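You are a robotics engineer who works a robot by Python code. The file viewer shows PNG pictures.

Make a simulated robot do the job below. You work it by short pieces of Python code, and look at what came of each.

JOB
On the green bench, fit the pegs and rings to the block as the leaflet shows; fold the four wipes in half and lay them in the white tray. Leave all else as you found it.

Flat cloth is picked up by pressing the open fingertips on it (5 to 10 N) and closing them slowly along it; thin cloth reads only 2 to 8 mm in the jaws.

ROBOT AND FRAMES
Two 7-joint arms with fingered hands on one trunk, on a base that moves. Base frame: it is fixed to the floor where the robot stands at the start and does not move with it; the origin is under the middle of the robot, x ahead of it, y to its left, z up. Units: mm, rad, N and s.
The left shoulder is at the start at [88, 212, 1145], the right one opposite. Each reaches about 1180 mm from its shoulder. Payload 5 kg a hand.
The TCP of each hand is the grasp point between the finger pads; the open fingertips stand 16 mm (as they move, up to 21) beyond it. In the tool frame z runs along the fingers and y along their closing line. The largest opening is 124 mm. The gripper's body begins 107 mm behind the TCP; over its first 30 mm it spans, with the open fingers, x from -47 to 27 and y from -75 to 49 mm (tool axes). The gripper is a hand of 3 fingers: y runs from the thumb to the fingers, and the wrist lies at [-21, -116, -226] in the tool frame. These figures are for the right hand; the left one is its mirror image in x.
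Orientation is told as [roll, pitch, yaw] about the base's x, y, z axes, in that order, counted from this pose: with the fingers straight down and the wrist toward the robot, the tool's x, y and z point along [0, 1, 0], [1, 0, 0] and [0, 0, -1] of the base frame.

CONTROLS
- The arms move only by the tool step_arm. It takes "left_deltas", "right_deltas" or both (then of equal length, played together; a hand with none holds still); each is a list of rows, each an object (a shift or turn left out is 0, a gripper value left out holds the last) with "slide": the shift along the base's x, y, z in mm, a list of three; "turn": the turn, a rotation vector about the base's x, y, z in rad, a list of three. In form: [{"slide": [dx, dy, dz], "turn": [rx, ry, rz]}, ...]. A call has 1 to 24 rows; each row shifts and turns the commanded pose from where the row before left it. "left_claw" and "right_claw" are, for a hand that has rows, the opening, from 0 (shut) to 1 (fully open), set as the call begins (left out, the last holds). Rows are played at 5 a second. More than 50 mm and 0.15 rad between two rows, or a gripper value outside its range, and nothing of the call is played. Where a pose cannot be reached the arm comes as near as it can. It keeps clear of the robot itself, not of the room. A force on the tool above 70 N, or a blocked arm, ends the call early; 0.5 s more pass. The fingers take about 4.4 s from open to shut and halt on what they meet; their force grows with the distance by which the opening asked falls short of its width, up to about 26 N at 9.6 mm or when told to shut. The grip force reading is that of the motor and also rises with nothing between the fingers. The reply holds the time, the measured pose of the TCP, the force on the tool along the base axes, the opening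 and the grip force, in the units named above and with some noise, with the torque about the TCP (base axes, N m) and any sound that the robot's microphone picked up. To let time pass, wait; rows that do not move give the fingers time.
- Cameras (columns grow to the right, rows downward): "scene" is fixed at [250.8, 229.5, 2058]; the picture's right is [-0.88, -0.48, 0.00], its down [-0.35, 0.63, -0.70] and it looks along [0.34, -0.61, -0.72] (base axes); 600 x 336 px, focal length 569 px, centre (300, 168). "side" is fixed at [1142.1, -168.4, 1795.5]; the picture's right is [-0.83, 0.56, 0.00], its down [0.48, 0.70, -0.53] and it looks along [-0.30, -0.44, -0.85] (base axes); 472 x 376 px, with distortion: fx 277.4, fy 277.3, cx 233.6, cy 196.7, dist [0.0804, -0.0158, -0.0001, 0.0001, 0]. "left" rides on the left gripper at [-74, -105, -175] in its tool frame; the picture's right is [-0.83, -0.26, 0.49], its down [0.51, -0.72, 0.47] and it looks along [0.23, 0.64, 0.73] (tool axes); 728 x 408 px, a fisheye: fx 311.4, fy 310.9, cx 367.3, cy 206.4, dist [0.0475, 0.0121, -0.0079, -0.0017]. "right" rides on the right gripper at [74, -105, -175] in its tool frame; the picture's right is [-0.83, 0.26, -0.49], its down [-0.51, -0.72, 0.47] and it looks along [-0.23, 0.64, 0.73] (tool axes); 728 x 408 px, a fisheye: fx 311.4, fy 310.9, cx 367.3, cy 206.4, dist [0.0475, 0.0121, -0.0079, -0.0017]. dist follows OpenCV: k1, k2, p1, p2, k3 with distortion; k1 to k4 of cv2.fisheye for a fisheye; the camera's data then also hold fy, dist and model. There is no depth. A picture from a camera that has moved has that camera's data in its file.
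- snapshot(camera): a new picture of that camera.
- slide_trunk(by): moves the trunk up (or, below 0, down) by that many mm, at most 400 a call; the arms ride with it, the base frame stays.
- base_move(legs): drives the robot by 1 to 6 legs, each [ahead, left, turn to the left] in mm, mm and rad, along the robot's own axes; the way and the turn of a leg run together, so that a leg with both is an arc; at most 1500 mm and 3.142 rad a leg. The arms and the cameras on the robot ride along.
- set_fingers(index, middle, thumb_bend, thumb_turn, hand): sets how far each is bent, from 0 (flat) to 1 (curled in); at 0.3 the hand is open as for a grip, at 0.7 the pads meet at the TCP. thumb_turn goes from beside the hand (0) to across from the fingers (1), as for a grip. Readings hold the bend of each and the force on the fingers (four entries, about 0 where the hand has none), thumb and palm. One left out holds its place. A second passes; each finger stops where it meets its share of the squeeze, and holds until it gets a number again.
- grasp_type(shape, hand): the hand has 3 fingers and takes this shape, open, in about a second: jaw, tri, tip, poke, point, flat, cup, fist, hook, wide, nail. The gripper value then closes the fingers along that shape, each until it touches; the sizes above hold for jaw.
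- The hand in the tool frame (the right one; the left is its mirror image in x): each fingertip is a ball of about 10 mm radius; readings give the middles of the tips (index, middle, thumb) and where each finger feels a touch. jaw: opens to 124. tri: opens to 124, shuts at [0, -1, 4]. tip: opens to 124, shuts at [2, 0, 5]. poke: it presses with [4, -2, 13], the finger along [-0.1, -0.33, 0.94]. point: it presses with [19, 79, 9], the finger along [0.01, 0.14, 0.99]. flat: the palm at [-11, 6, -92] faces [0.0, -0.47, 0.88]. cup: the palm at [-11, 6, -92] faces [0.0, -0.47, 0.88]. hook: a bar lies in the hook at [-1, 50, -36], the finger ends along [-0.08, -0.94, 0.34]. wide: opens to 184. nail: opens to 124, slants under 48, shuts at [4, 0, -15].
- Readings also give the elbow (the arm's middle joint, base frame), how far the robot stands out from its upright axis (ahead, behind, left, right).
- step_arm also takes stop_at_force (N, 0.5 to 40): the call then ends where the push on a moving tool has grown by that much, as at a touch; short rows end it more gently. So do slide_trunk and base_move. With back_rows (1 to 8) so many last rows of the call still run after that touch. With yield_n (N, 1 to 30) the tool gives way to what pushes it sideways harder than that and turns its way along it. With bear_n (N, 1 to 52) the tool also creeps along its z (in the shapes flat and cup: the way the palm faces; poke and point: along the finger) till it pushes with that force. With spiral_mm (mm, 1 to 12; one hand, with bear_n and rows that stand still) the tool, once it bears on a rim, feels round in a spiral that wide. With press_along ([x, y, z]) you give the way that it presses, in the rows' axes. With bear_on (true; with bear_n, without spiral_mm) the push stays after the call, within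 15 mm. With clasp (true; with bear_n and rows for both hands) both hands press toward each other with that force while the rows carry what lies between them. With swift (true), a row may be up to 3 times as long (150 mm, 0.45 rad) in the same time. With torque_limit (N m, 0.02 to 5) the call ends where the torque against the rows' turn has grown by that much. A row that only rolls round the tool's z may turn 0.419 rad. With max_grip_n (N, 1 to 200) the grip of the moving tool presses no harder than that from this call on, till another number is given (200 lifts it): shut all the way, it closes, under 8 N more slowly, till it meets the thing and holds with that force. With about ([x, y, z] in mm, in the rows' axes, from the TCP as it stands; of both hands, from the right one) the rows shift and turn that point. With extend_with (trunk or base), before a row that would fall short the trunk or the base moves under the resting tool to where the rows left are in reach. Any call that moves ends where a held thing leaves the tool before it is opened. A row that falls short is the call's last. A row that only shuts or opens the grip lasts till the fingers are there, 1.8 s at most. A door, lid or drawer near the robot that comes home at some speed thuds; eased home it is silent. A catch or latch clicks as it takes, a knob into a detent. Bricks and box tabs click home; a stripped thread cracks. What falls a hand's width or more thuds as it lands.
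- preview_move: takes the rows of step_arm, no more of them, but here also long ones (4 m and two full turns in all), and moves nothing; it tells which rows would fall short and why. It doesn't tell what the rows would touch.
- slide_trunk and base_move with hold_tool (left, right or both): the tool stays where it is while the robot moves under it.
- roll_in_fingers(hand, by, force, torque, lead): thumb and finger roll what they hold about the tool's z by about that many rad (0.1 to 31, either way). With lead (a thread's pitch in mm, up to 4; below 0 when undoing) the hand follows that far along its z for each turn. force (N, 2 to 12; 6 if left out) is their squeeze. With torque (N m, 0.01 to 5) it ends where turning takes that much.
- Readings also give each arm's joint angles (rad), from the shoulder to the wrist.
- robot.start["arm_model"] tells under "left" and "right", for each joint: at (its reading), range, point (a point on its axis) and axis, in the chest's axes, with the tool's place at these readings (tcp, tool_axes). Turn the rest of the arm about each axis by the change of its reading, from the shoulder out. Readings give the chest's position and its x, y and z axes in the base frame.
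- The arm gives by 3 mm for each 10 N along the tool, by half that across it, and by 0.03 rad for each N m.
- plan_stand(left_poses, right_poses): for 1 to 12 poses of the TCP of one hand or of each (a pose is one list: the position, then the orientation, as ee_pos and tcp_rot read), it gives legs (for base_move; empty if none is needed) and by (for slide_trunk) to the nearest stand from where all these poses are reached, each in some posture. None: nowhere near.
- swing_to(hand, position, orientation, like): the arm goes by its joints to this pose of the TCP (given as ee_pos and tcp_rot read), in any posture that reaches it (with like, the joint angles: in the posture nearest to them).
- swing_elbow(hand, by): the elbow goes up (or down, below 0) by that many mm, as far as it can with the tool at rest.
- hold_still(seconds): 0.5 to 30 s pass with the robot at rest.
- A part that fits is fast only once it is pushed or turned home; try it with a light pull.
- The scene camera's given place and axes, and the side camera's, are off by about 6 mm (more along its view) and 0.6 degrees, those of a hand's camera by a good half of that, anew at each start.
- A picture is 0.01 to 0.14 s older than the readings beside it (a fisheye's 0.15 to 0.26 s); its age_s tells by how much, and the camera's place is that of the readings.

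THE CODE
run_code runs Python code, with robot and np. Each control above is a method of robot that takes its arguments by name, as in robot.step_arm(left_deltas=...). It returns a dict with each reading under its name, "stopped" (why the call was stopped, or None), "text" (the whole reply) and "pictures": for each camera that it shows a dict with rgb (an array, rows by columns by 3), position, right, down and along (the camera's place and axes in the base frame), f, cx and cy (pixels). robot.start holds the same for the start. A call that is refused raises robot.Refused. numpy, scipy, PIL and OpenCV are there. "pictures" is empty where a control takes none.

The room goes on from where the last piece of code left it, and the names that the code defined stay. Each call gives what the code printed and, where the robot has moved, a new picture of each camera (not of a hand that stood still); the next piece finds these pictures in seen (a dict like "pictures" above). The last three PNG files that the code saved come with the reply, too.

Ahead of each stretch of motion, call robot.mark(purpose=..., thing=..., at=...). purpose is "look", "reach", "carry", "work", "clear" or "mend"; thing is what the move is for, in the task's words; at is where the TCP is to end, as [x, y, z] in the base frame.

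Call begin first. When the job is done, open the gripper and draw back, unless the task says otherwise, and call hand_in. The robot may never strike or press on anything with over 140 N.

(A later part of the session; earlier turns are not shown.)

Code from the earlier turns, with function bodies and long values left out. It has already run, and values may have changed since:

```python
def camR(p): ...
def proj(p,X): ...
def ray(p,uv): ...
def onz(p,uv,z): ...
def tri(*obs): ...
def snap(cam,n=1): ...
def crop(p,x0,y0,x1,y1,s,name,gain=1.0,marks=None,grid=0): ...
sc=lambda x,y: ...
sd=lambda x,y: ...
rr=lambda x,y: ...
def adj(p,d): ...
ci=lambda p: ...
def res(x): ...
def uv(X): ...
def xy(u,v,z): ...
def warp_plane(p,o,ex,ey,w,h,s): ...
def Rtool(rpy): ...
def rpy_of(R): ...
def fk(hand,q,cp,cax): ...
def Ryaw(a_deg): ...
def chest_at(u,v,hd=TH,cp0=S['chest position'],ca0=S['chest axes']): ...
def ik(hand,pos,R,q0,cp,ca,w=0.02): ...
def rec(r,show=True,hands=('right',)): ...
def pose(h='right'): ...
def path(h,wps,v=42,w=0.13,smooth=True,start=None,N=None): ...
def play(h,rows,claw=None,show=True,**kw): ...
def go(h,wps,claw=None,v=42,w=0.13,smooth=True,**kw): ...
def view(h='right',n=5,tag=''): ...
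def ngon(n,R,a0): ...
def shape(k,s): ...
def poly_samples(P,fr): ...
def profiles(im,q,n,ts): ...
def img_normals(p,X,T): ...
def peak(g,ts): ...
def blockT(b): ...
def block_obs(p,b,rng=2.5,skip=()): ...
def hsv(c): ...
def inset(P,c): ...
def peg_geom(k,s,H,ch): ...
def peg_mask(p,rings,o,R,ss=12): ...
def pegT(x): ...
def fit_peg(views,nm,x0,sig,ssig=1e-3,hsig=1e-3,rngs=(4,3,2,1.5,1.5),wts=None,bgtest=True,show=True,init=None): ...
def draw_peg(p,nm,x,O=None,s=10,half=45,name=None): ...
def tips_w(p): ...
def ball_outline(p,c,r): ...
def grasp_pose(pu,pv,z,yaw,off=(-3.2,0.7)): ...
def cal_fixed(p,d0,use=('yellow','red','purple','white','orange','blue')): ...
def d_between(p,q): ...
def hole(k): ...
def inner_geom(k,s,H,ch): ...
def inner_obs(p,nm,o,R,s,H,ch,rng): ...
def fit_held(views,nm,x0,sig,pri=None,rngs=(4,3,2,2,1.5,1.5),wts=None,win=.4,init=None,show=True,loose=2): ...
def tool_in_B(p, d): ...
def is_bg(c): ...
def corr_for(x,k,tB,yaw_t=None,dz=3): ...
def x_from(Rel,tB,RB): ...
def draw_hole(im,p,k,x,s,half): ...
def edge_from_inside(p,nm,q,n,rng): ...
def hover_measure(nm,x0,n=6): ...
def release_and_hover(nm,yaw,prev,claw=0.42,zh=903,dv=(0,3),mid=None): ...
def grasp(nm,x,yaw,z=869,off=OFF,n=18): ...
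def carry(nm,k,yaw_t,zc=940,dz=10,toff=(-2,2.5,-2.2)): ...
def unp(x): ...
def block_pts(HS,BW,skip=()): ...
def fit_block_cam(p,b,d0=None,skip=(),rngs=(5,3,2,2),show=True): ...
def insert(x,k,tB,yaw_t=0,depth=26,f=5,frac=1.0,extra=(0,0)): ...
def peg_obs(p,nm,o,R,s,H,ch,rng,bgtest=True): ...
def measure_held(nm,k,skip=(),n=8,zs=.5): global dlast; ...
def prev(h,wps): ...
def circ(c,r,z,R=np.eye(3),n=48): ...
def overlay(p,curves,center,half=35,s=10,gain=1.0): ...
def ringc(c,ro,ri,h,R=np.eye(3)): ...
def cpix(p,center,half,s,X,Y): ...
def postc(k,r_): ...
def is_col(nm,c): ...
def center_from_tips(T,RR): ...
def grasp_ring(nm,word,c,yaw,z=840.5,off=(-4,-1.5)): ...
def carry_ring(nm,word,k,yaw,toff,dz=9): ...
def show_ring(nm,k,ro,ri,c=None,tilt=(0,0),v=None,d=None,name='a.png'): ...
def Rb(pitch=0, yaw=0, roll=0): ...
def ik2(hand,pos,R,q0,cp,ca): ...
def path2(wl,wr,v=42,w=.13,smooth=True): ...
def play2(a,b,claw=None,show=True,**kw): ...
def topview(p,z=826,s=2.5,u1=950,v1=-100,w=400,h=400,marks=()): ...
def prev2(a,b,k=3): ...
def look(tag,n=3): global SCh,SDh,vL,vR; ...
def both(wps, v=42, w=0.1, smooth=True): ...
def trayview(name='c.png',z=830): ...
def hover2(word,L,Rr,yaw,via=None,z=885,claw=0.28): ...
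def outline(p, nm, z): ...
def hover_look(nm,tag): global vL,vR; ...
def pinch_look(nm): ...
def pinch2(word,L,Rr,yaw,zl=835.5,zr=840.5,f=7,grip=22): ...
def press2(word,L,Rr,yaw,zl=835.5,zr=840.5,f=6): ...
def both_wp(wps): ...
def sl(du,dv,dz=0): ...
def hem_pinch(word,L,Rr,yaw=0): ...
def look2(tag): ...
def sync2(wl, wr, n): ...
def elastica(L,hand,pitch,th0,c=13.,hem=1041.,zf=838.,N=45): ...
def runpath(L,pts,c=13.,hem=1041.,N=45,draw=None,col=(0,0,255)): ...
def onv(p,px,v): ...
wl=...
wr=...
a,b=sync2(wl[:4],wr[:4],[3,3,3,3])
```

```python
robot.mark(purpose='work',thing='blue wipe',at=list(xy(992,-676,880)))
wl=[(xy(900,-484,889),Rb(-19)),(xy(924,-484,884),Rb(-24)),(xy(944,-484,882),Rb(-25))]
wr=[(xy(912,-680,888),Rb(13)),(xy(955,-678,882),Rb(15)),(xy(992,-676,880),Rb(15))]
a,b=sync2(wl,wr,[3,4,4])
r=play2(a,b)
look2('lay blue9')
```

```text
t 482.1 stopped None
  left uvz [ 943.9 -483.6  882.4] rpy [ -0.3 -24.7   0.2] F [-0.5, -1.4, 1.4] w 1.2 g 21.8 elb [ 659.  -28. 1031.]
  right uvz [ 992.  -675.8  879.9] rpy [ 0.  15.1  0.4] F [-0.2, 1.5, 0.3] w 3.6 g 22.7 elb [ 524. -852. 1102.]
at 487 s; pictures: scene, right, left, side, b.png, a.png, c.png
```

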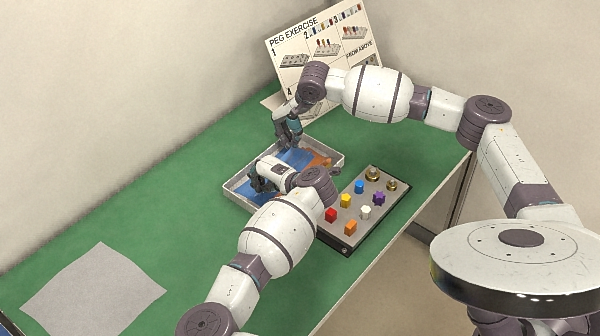

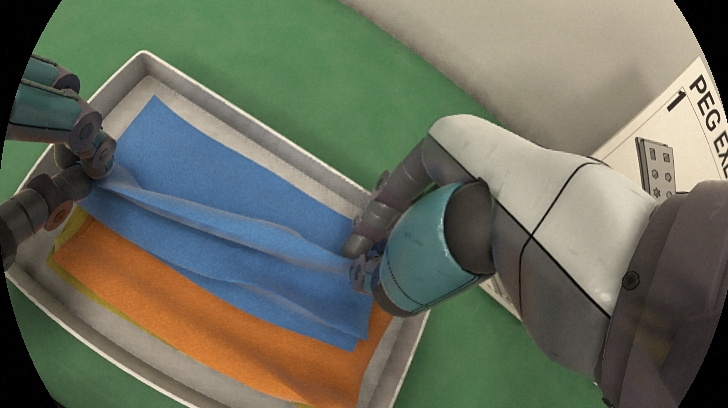

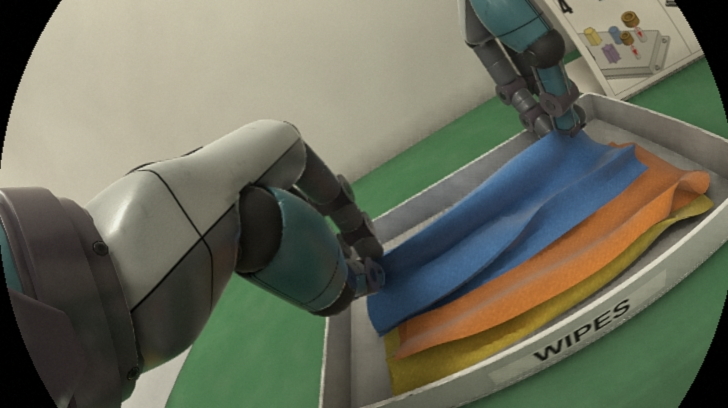

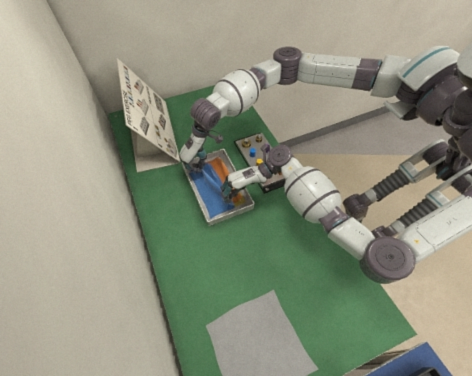

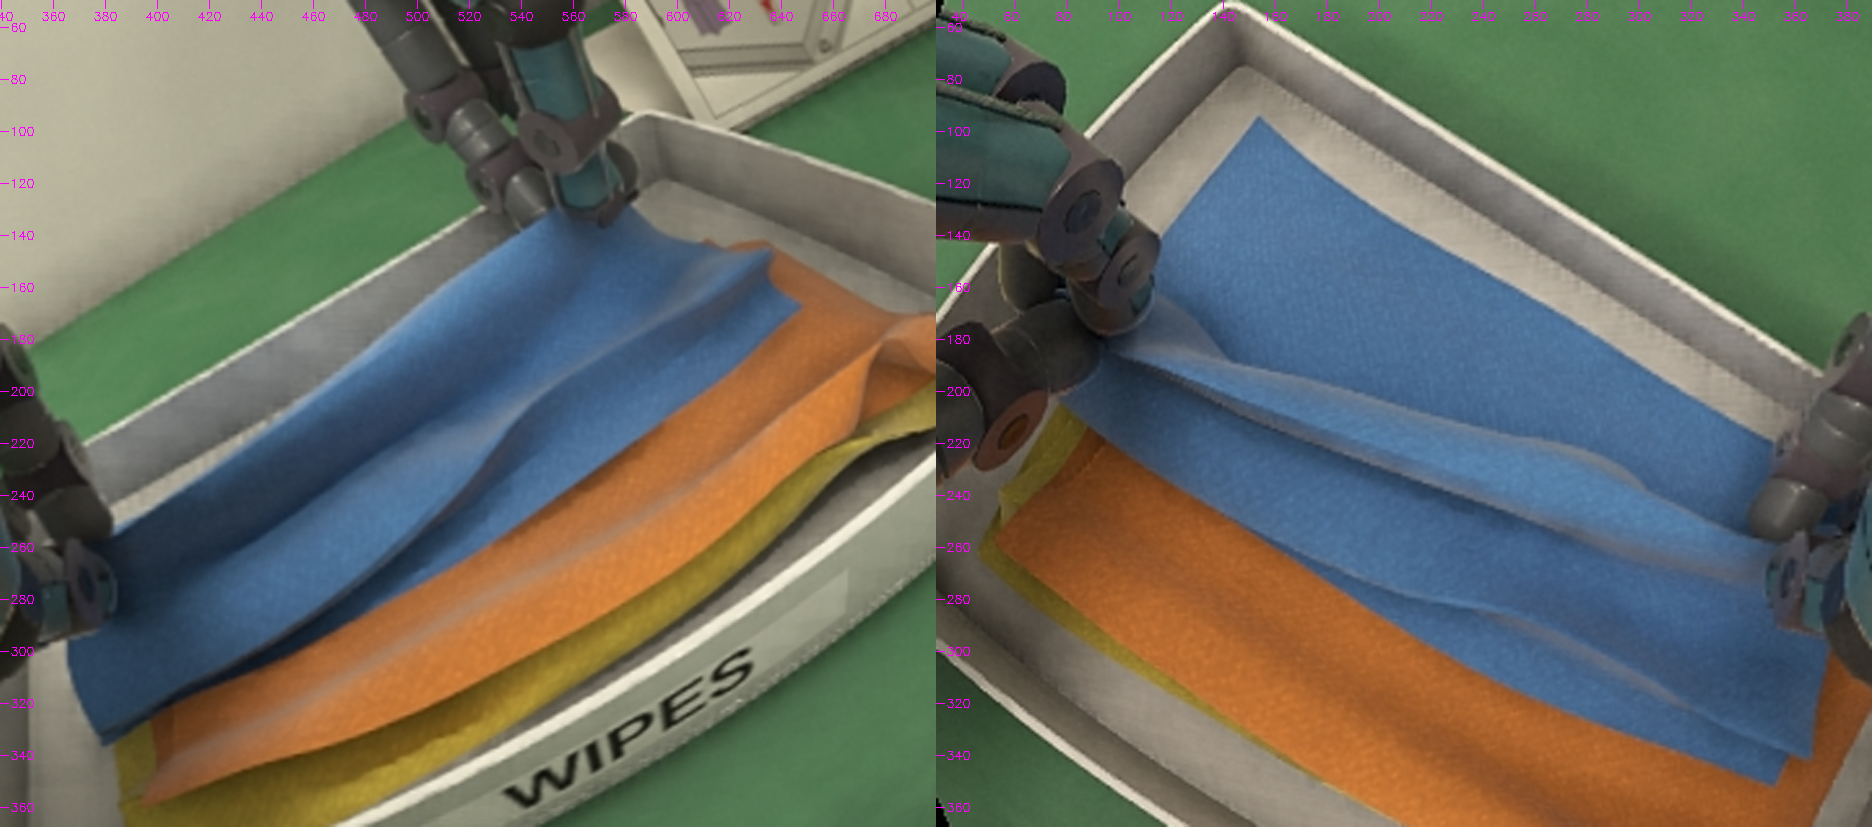

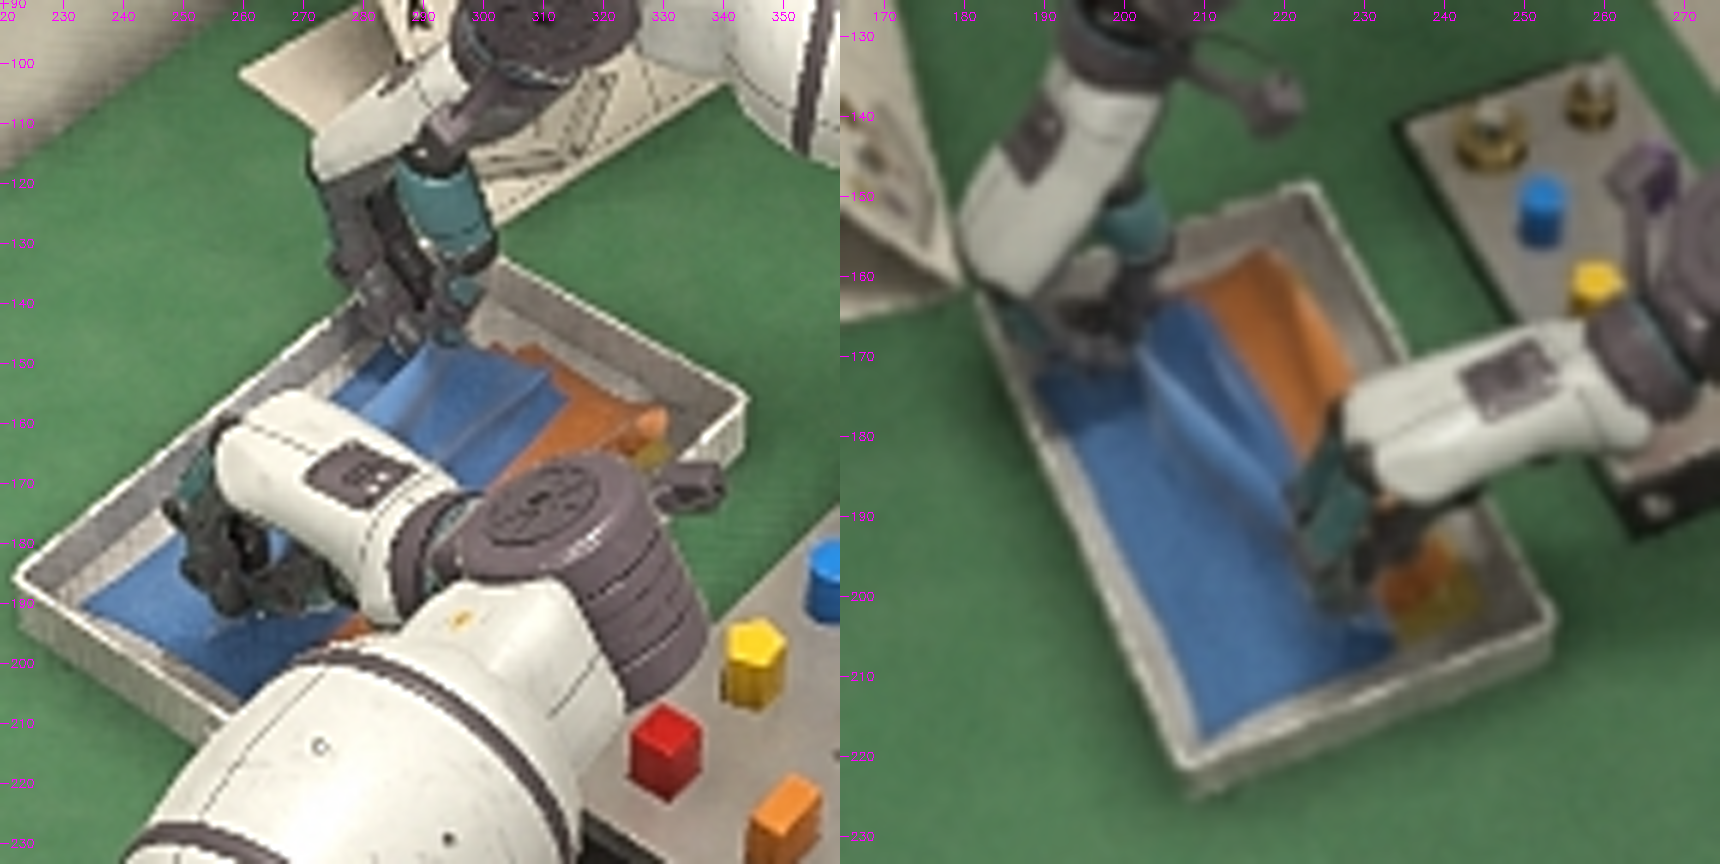

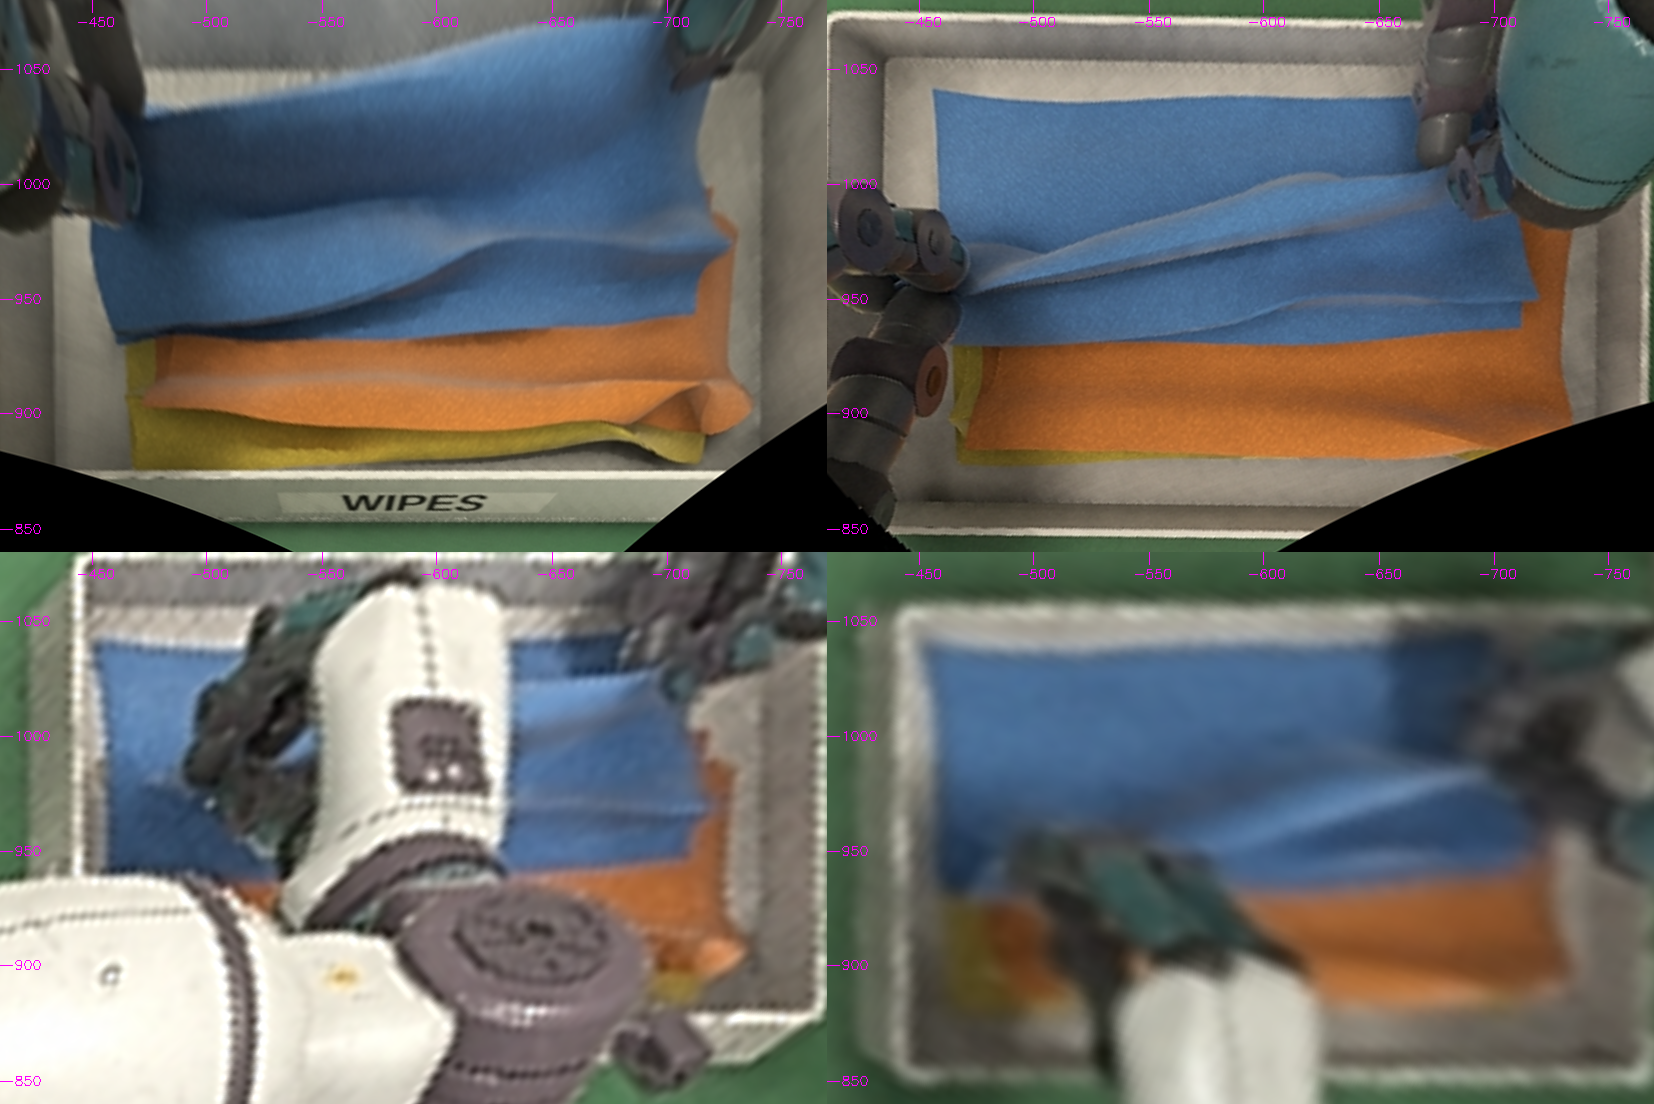

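```python
robot.mark(purpose='work',thing='blue wipe',at=list(xy(1019,-674,879)))
wl=[(xy(966,-483,883),Rb(-27))]
wr=[(xy(1019,-674,879),Rb(15))]
a,b=sync2(wl,wr,[4])
r=play2(a,b)
look2('lay blue10')
```

```text
t 489.4 stopped None
  left uvz [ 966.3 -482.9  882.7] rpy [  0.  -27.1  -0.2] F [-0.6, -1.6, 1.2] w 1.2 g 22.0 elb [ 661.  -30. 1034.]
  right uvz [1018.9 -674.2  879.6] rpy [ 0.1 15.2 -0.1] F [-0.2, 1.6, 0.0] w 3.3 g 22.5 elb [ 545. -831. 1104.]
at 494 s; pictures: scene, right, left, side, b.png, a.png, c.png
```

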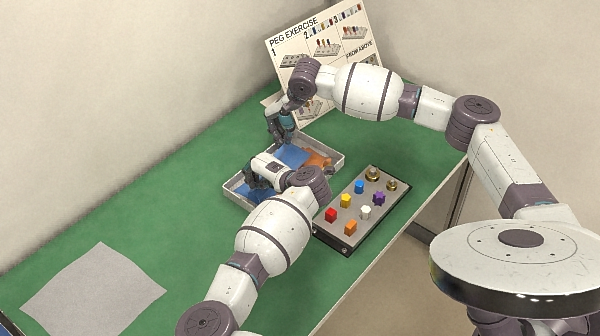

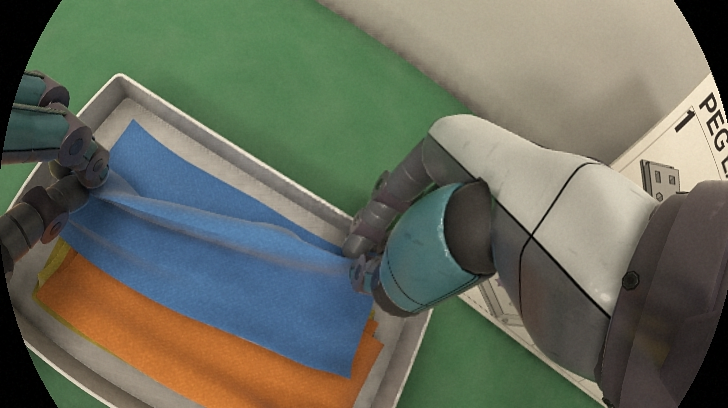

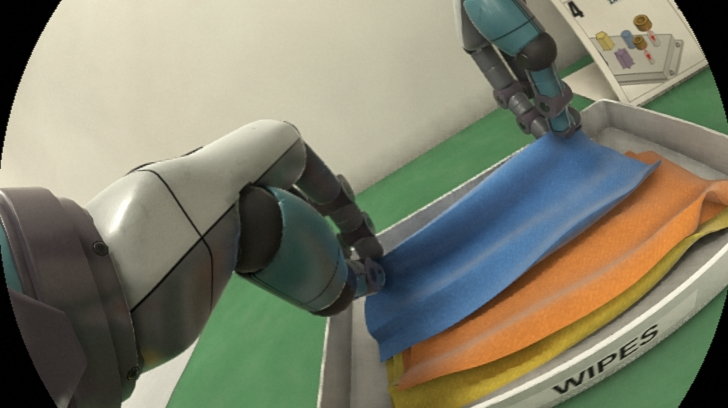

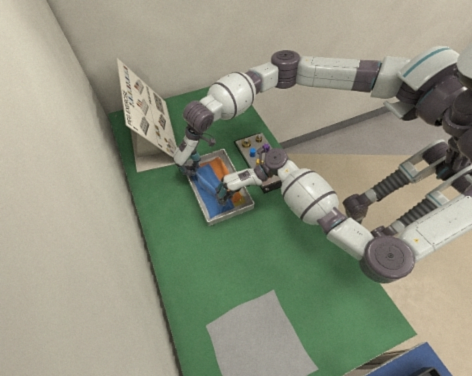

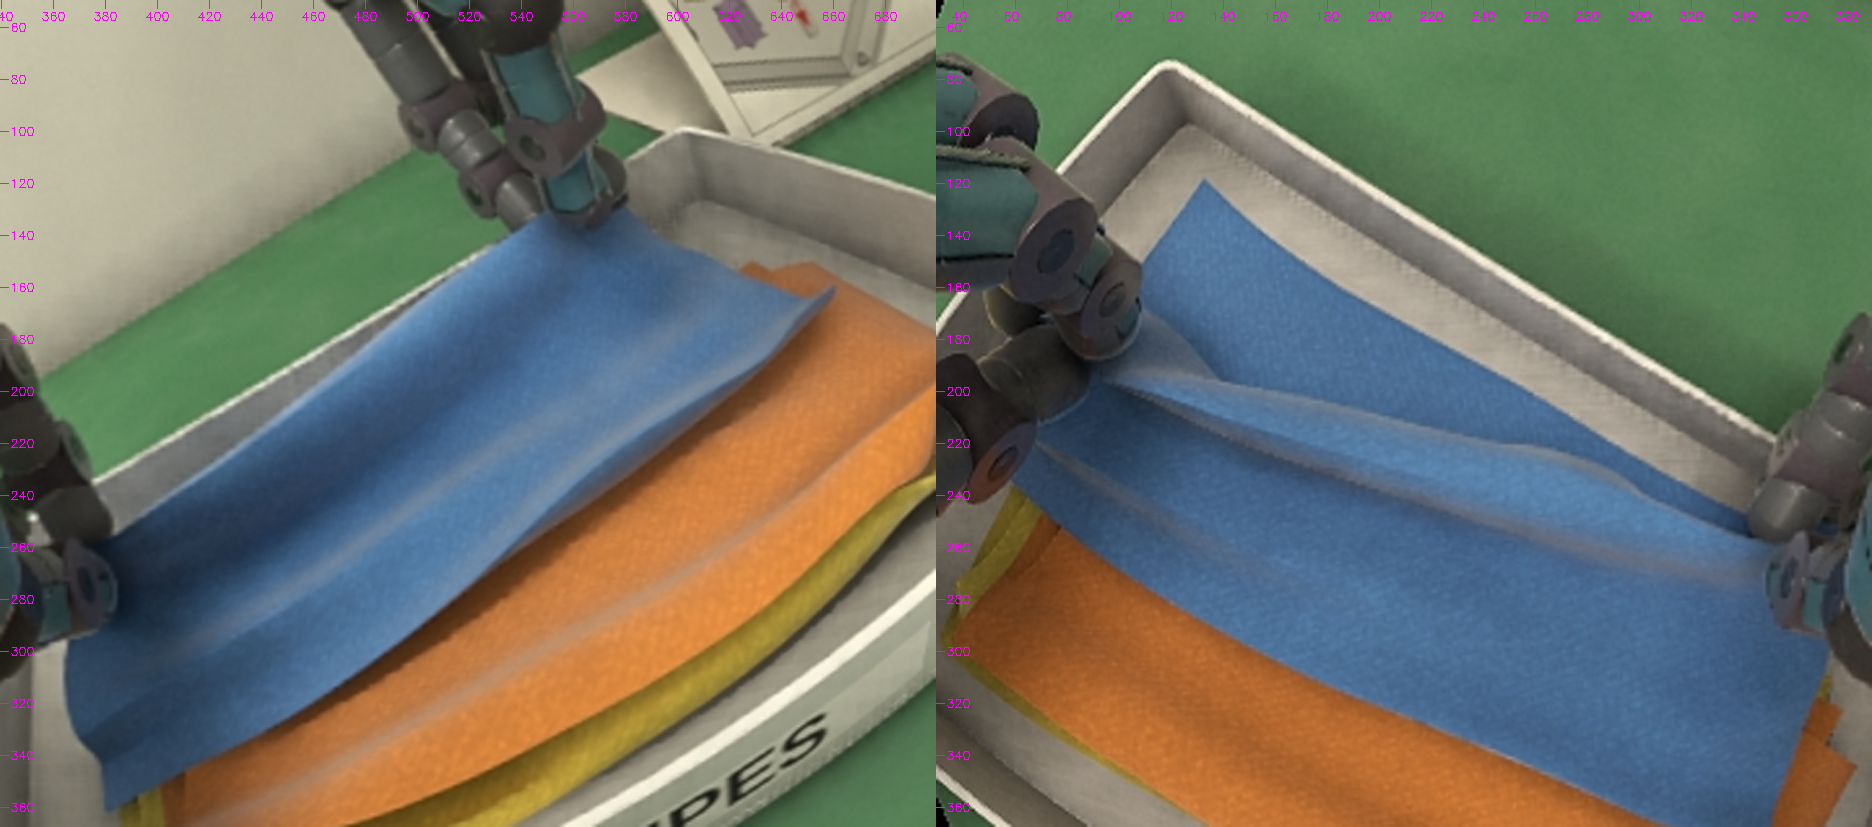

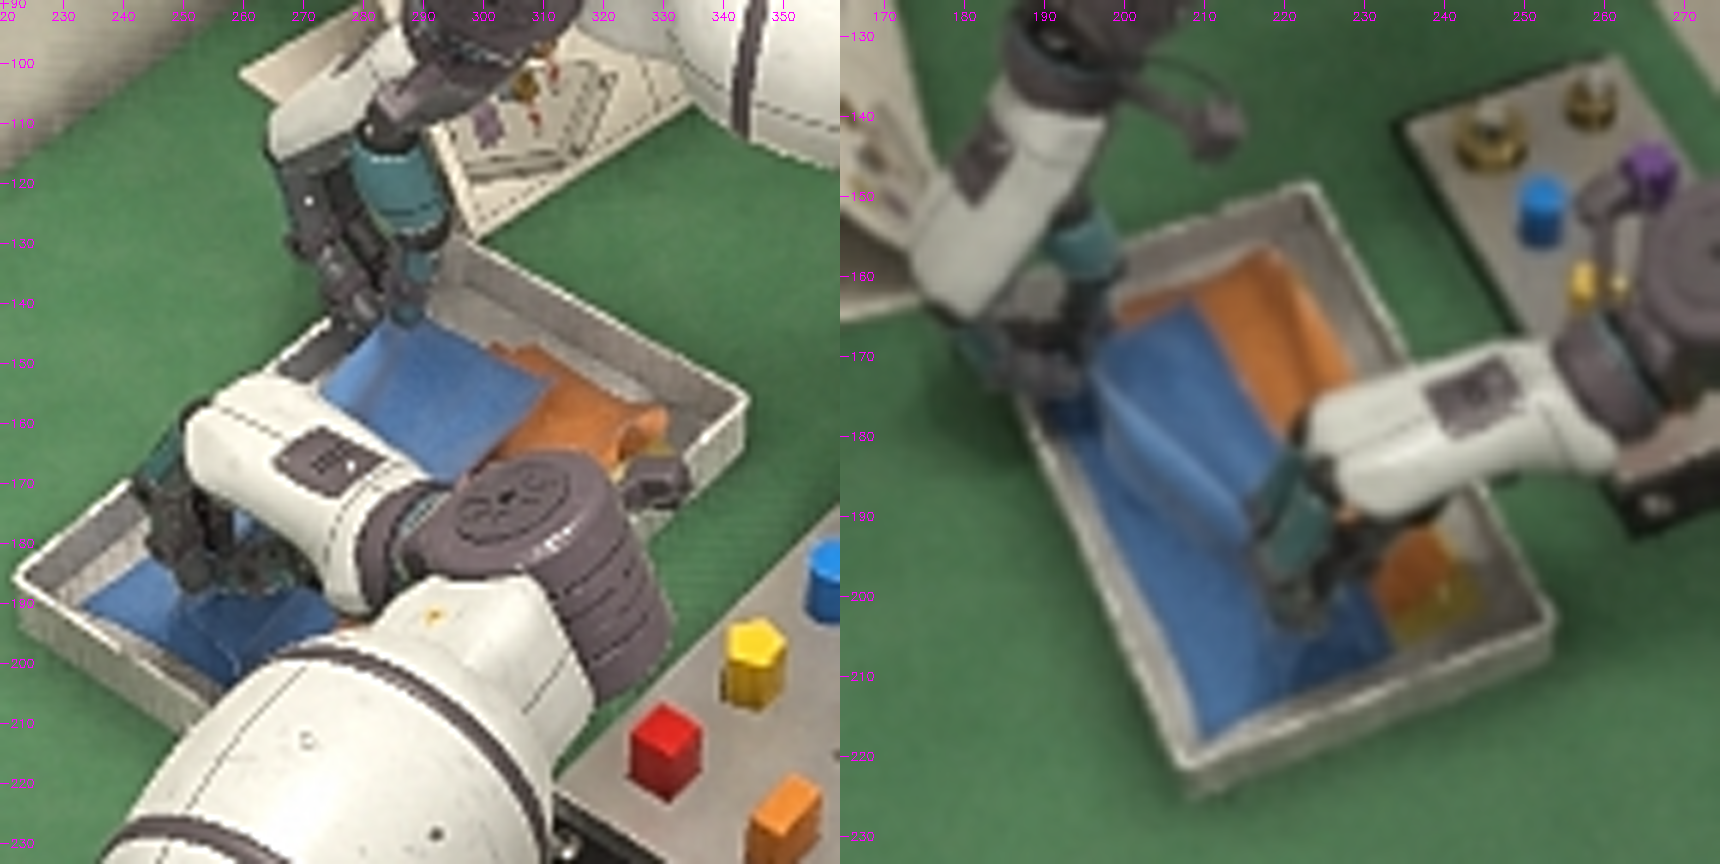

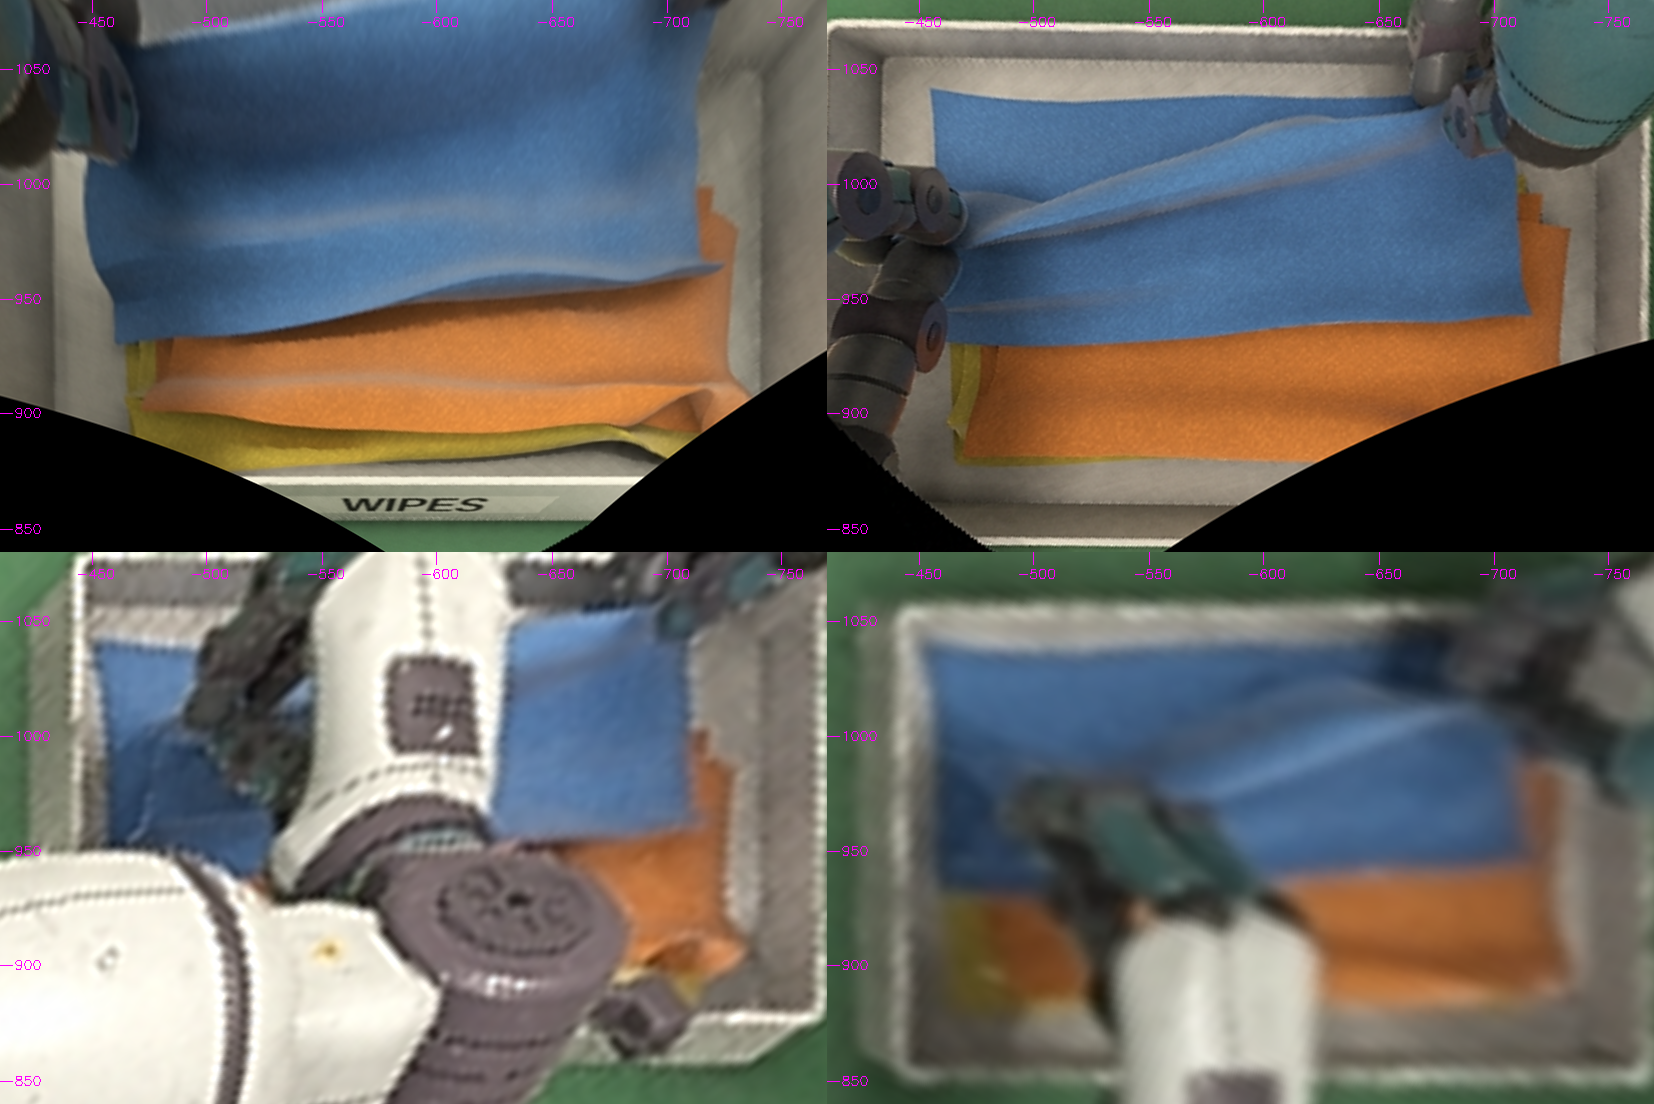

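```python
robot.mark(purpose='clear',thing='blue wipe',at=list(xy(966,-483,900)))
a=[{},{},{},dict(slide=[0,0,3]),dict(slide=[0,0,7]),dict(slide=[0,0,7])]
b=[dict(slide=sl(-2,0,-.5))]*3+[{}]*3
r=rec(robot.step_arm(left_deltas=a,right_deltas=b,left_claw=0.17),hands=('left','right'))
look2('lay blue11')
```

```text
t 496.5 stopped None
  left uvz [ 965.9 -482.7  899.7] rpy [ -0.1 -27.1  -0.3] F [-0.3, -0.3, 1.7] w 20.4 g 0.0 elb [ 663.  -28. 1045.]
  right uvz [1012.1 -674.2  877.1] rpy [ 0.  15.2 -0.1] F [-0.3, 0.2, 0.2] w 3.3 g 22.2 elb [ 539. -836. 1103.]
at 499 s; pictures: scene, right, left, side, b.png, a.png, c.png
```

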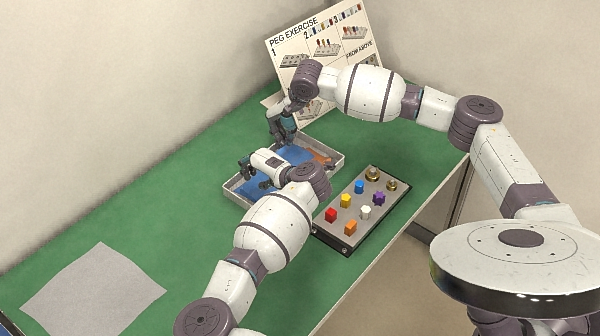

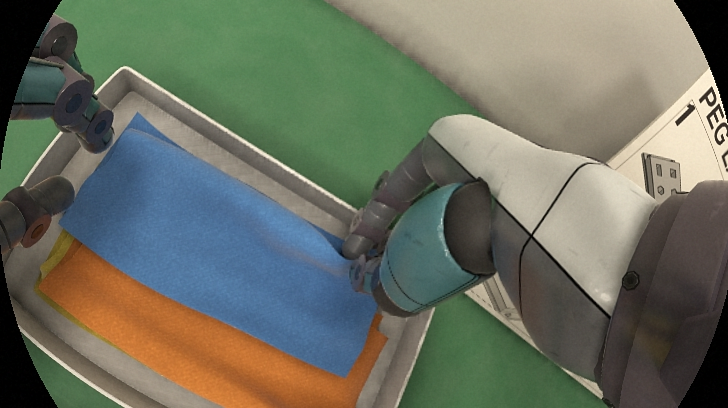

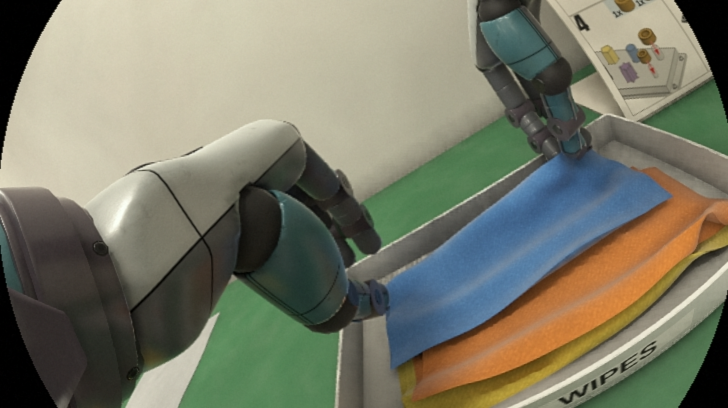

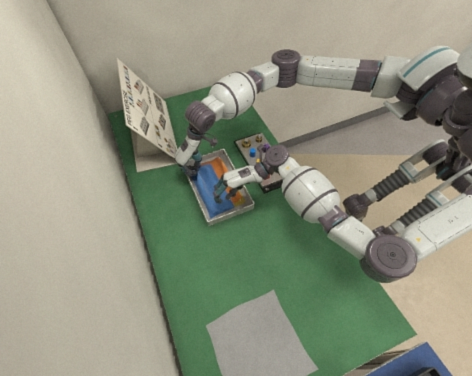

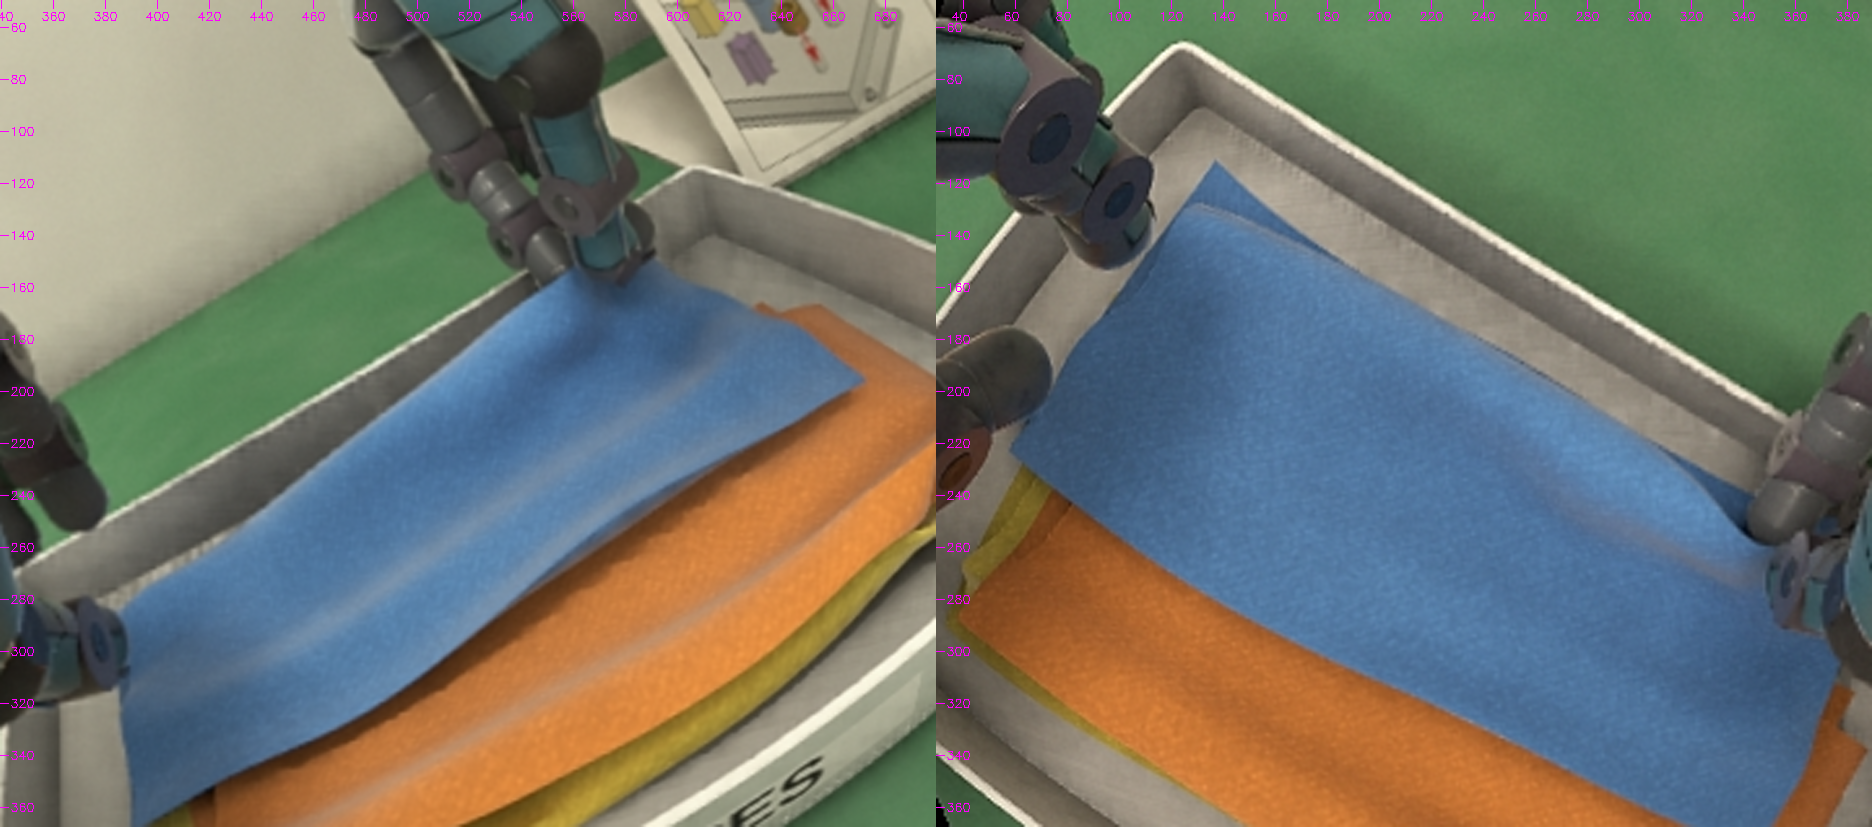

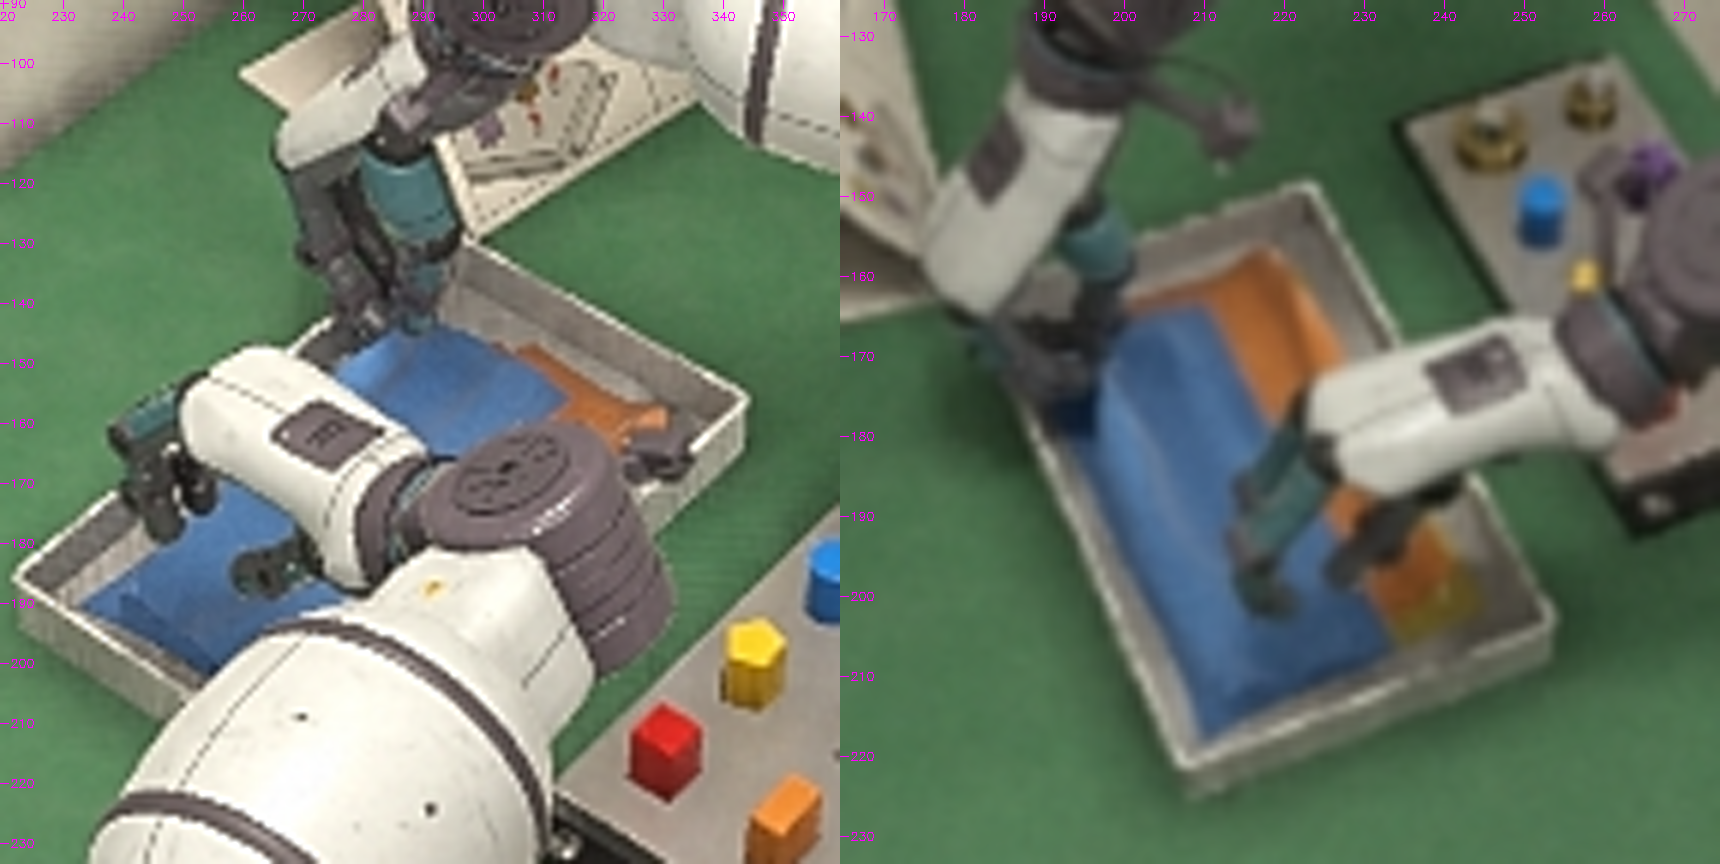

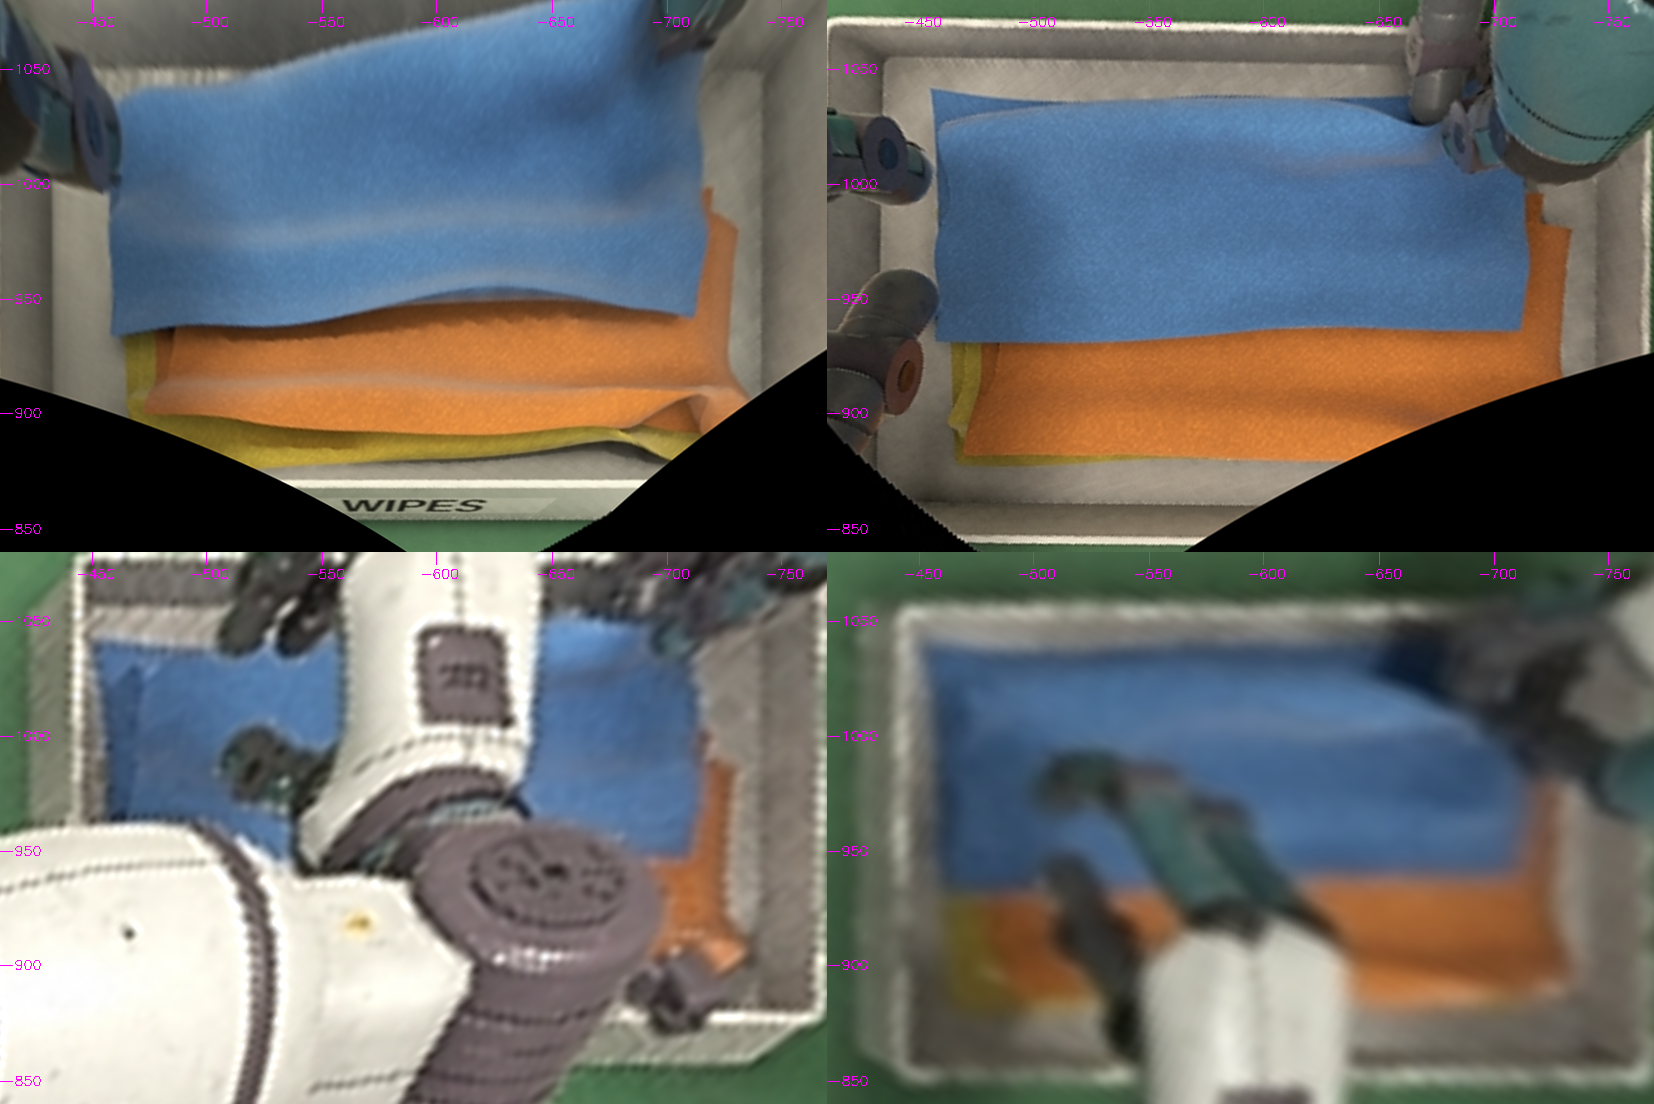

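```python
robot.mark(purpose='clear',thing='blue wipe',at=list(xy(1010,-674,905)))
b=[{},{},{},dict(slide=[0,0,4]),dict(slide=[0,0,10]),dict(slide=[0,0,12])]
r=rec(robot.step_arm(right_deltas=b,right_claw=0.17),hands=('left','right'))
look2('lay blue12')
```

```text
t 500.8 stopped None
  left uvz [ 965.9 -482.5  899.8] rpy [ -0.1 -27.1  -0.2] F [-0.2, -0.2, 1.7] w 20.4 g 0.1 elb [ 663.  -28. 1045.]
  right uvz [1012.2 -673.8  903.6] rpy [ 0.1 15.1 -0.1] F [0.1, 0.3, -0.1] w 19.5 g 0.1 elb [ 540. -836. 1112.]
at 501 s; pictures: scene, right, side, b.png, a.png, c.png
```

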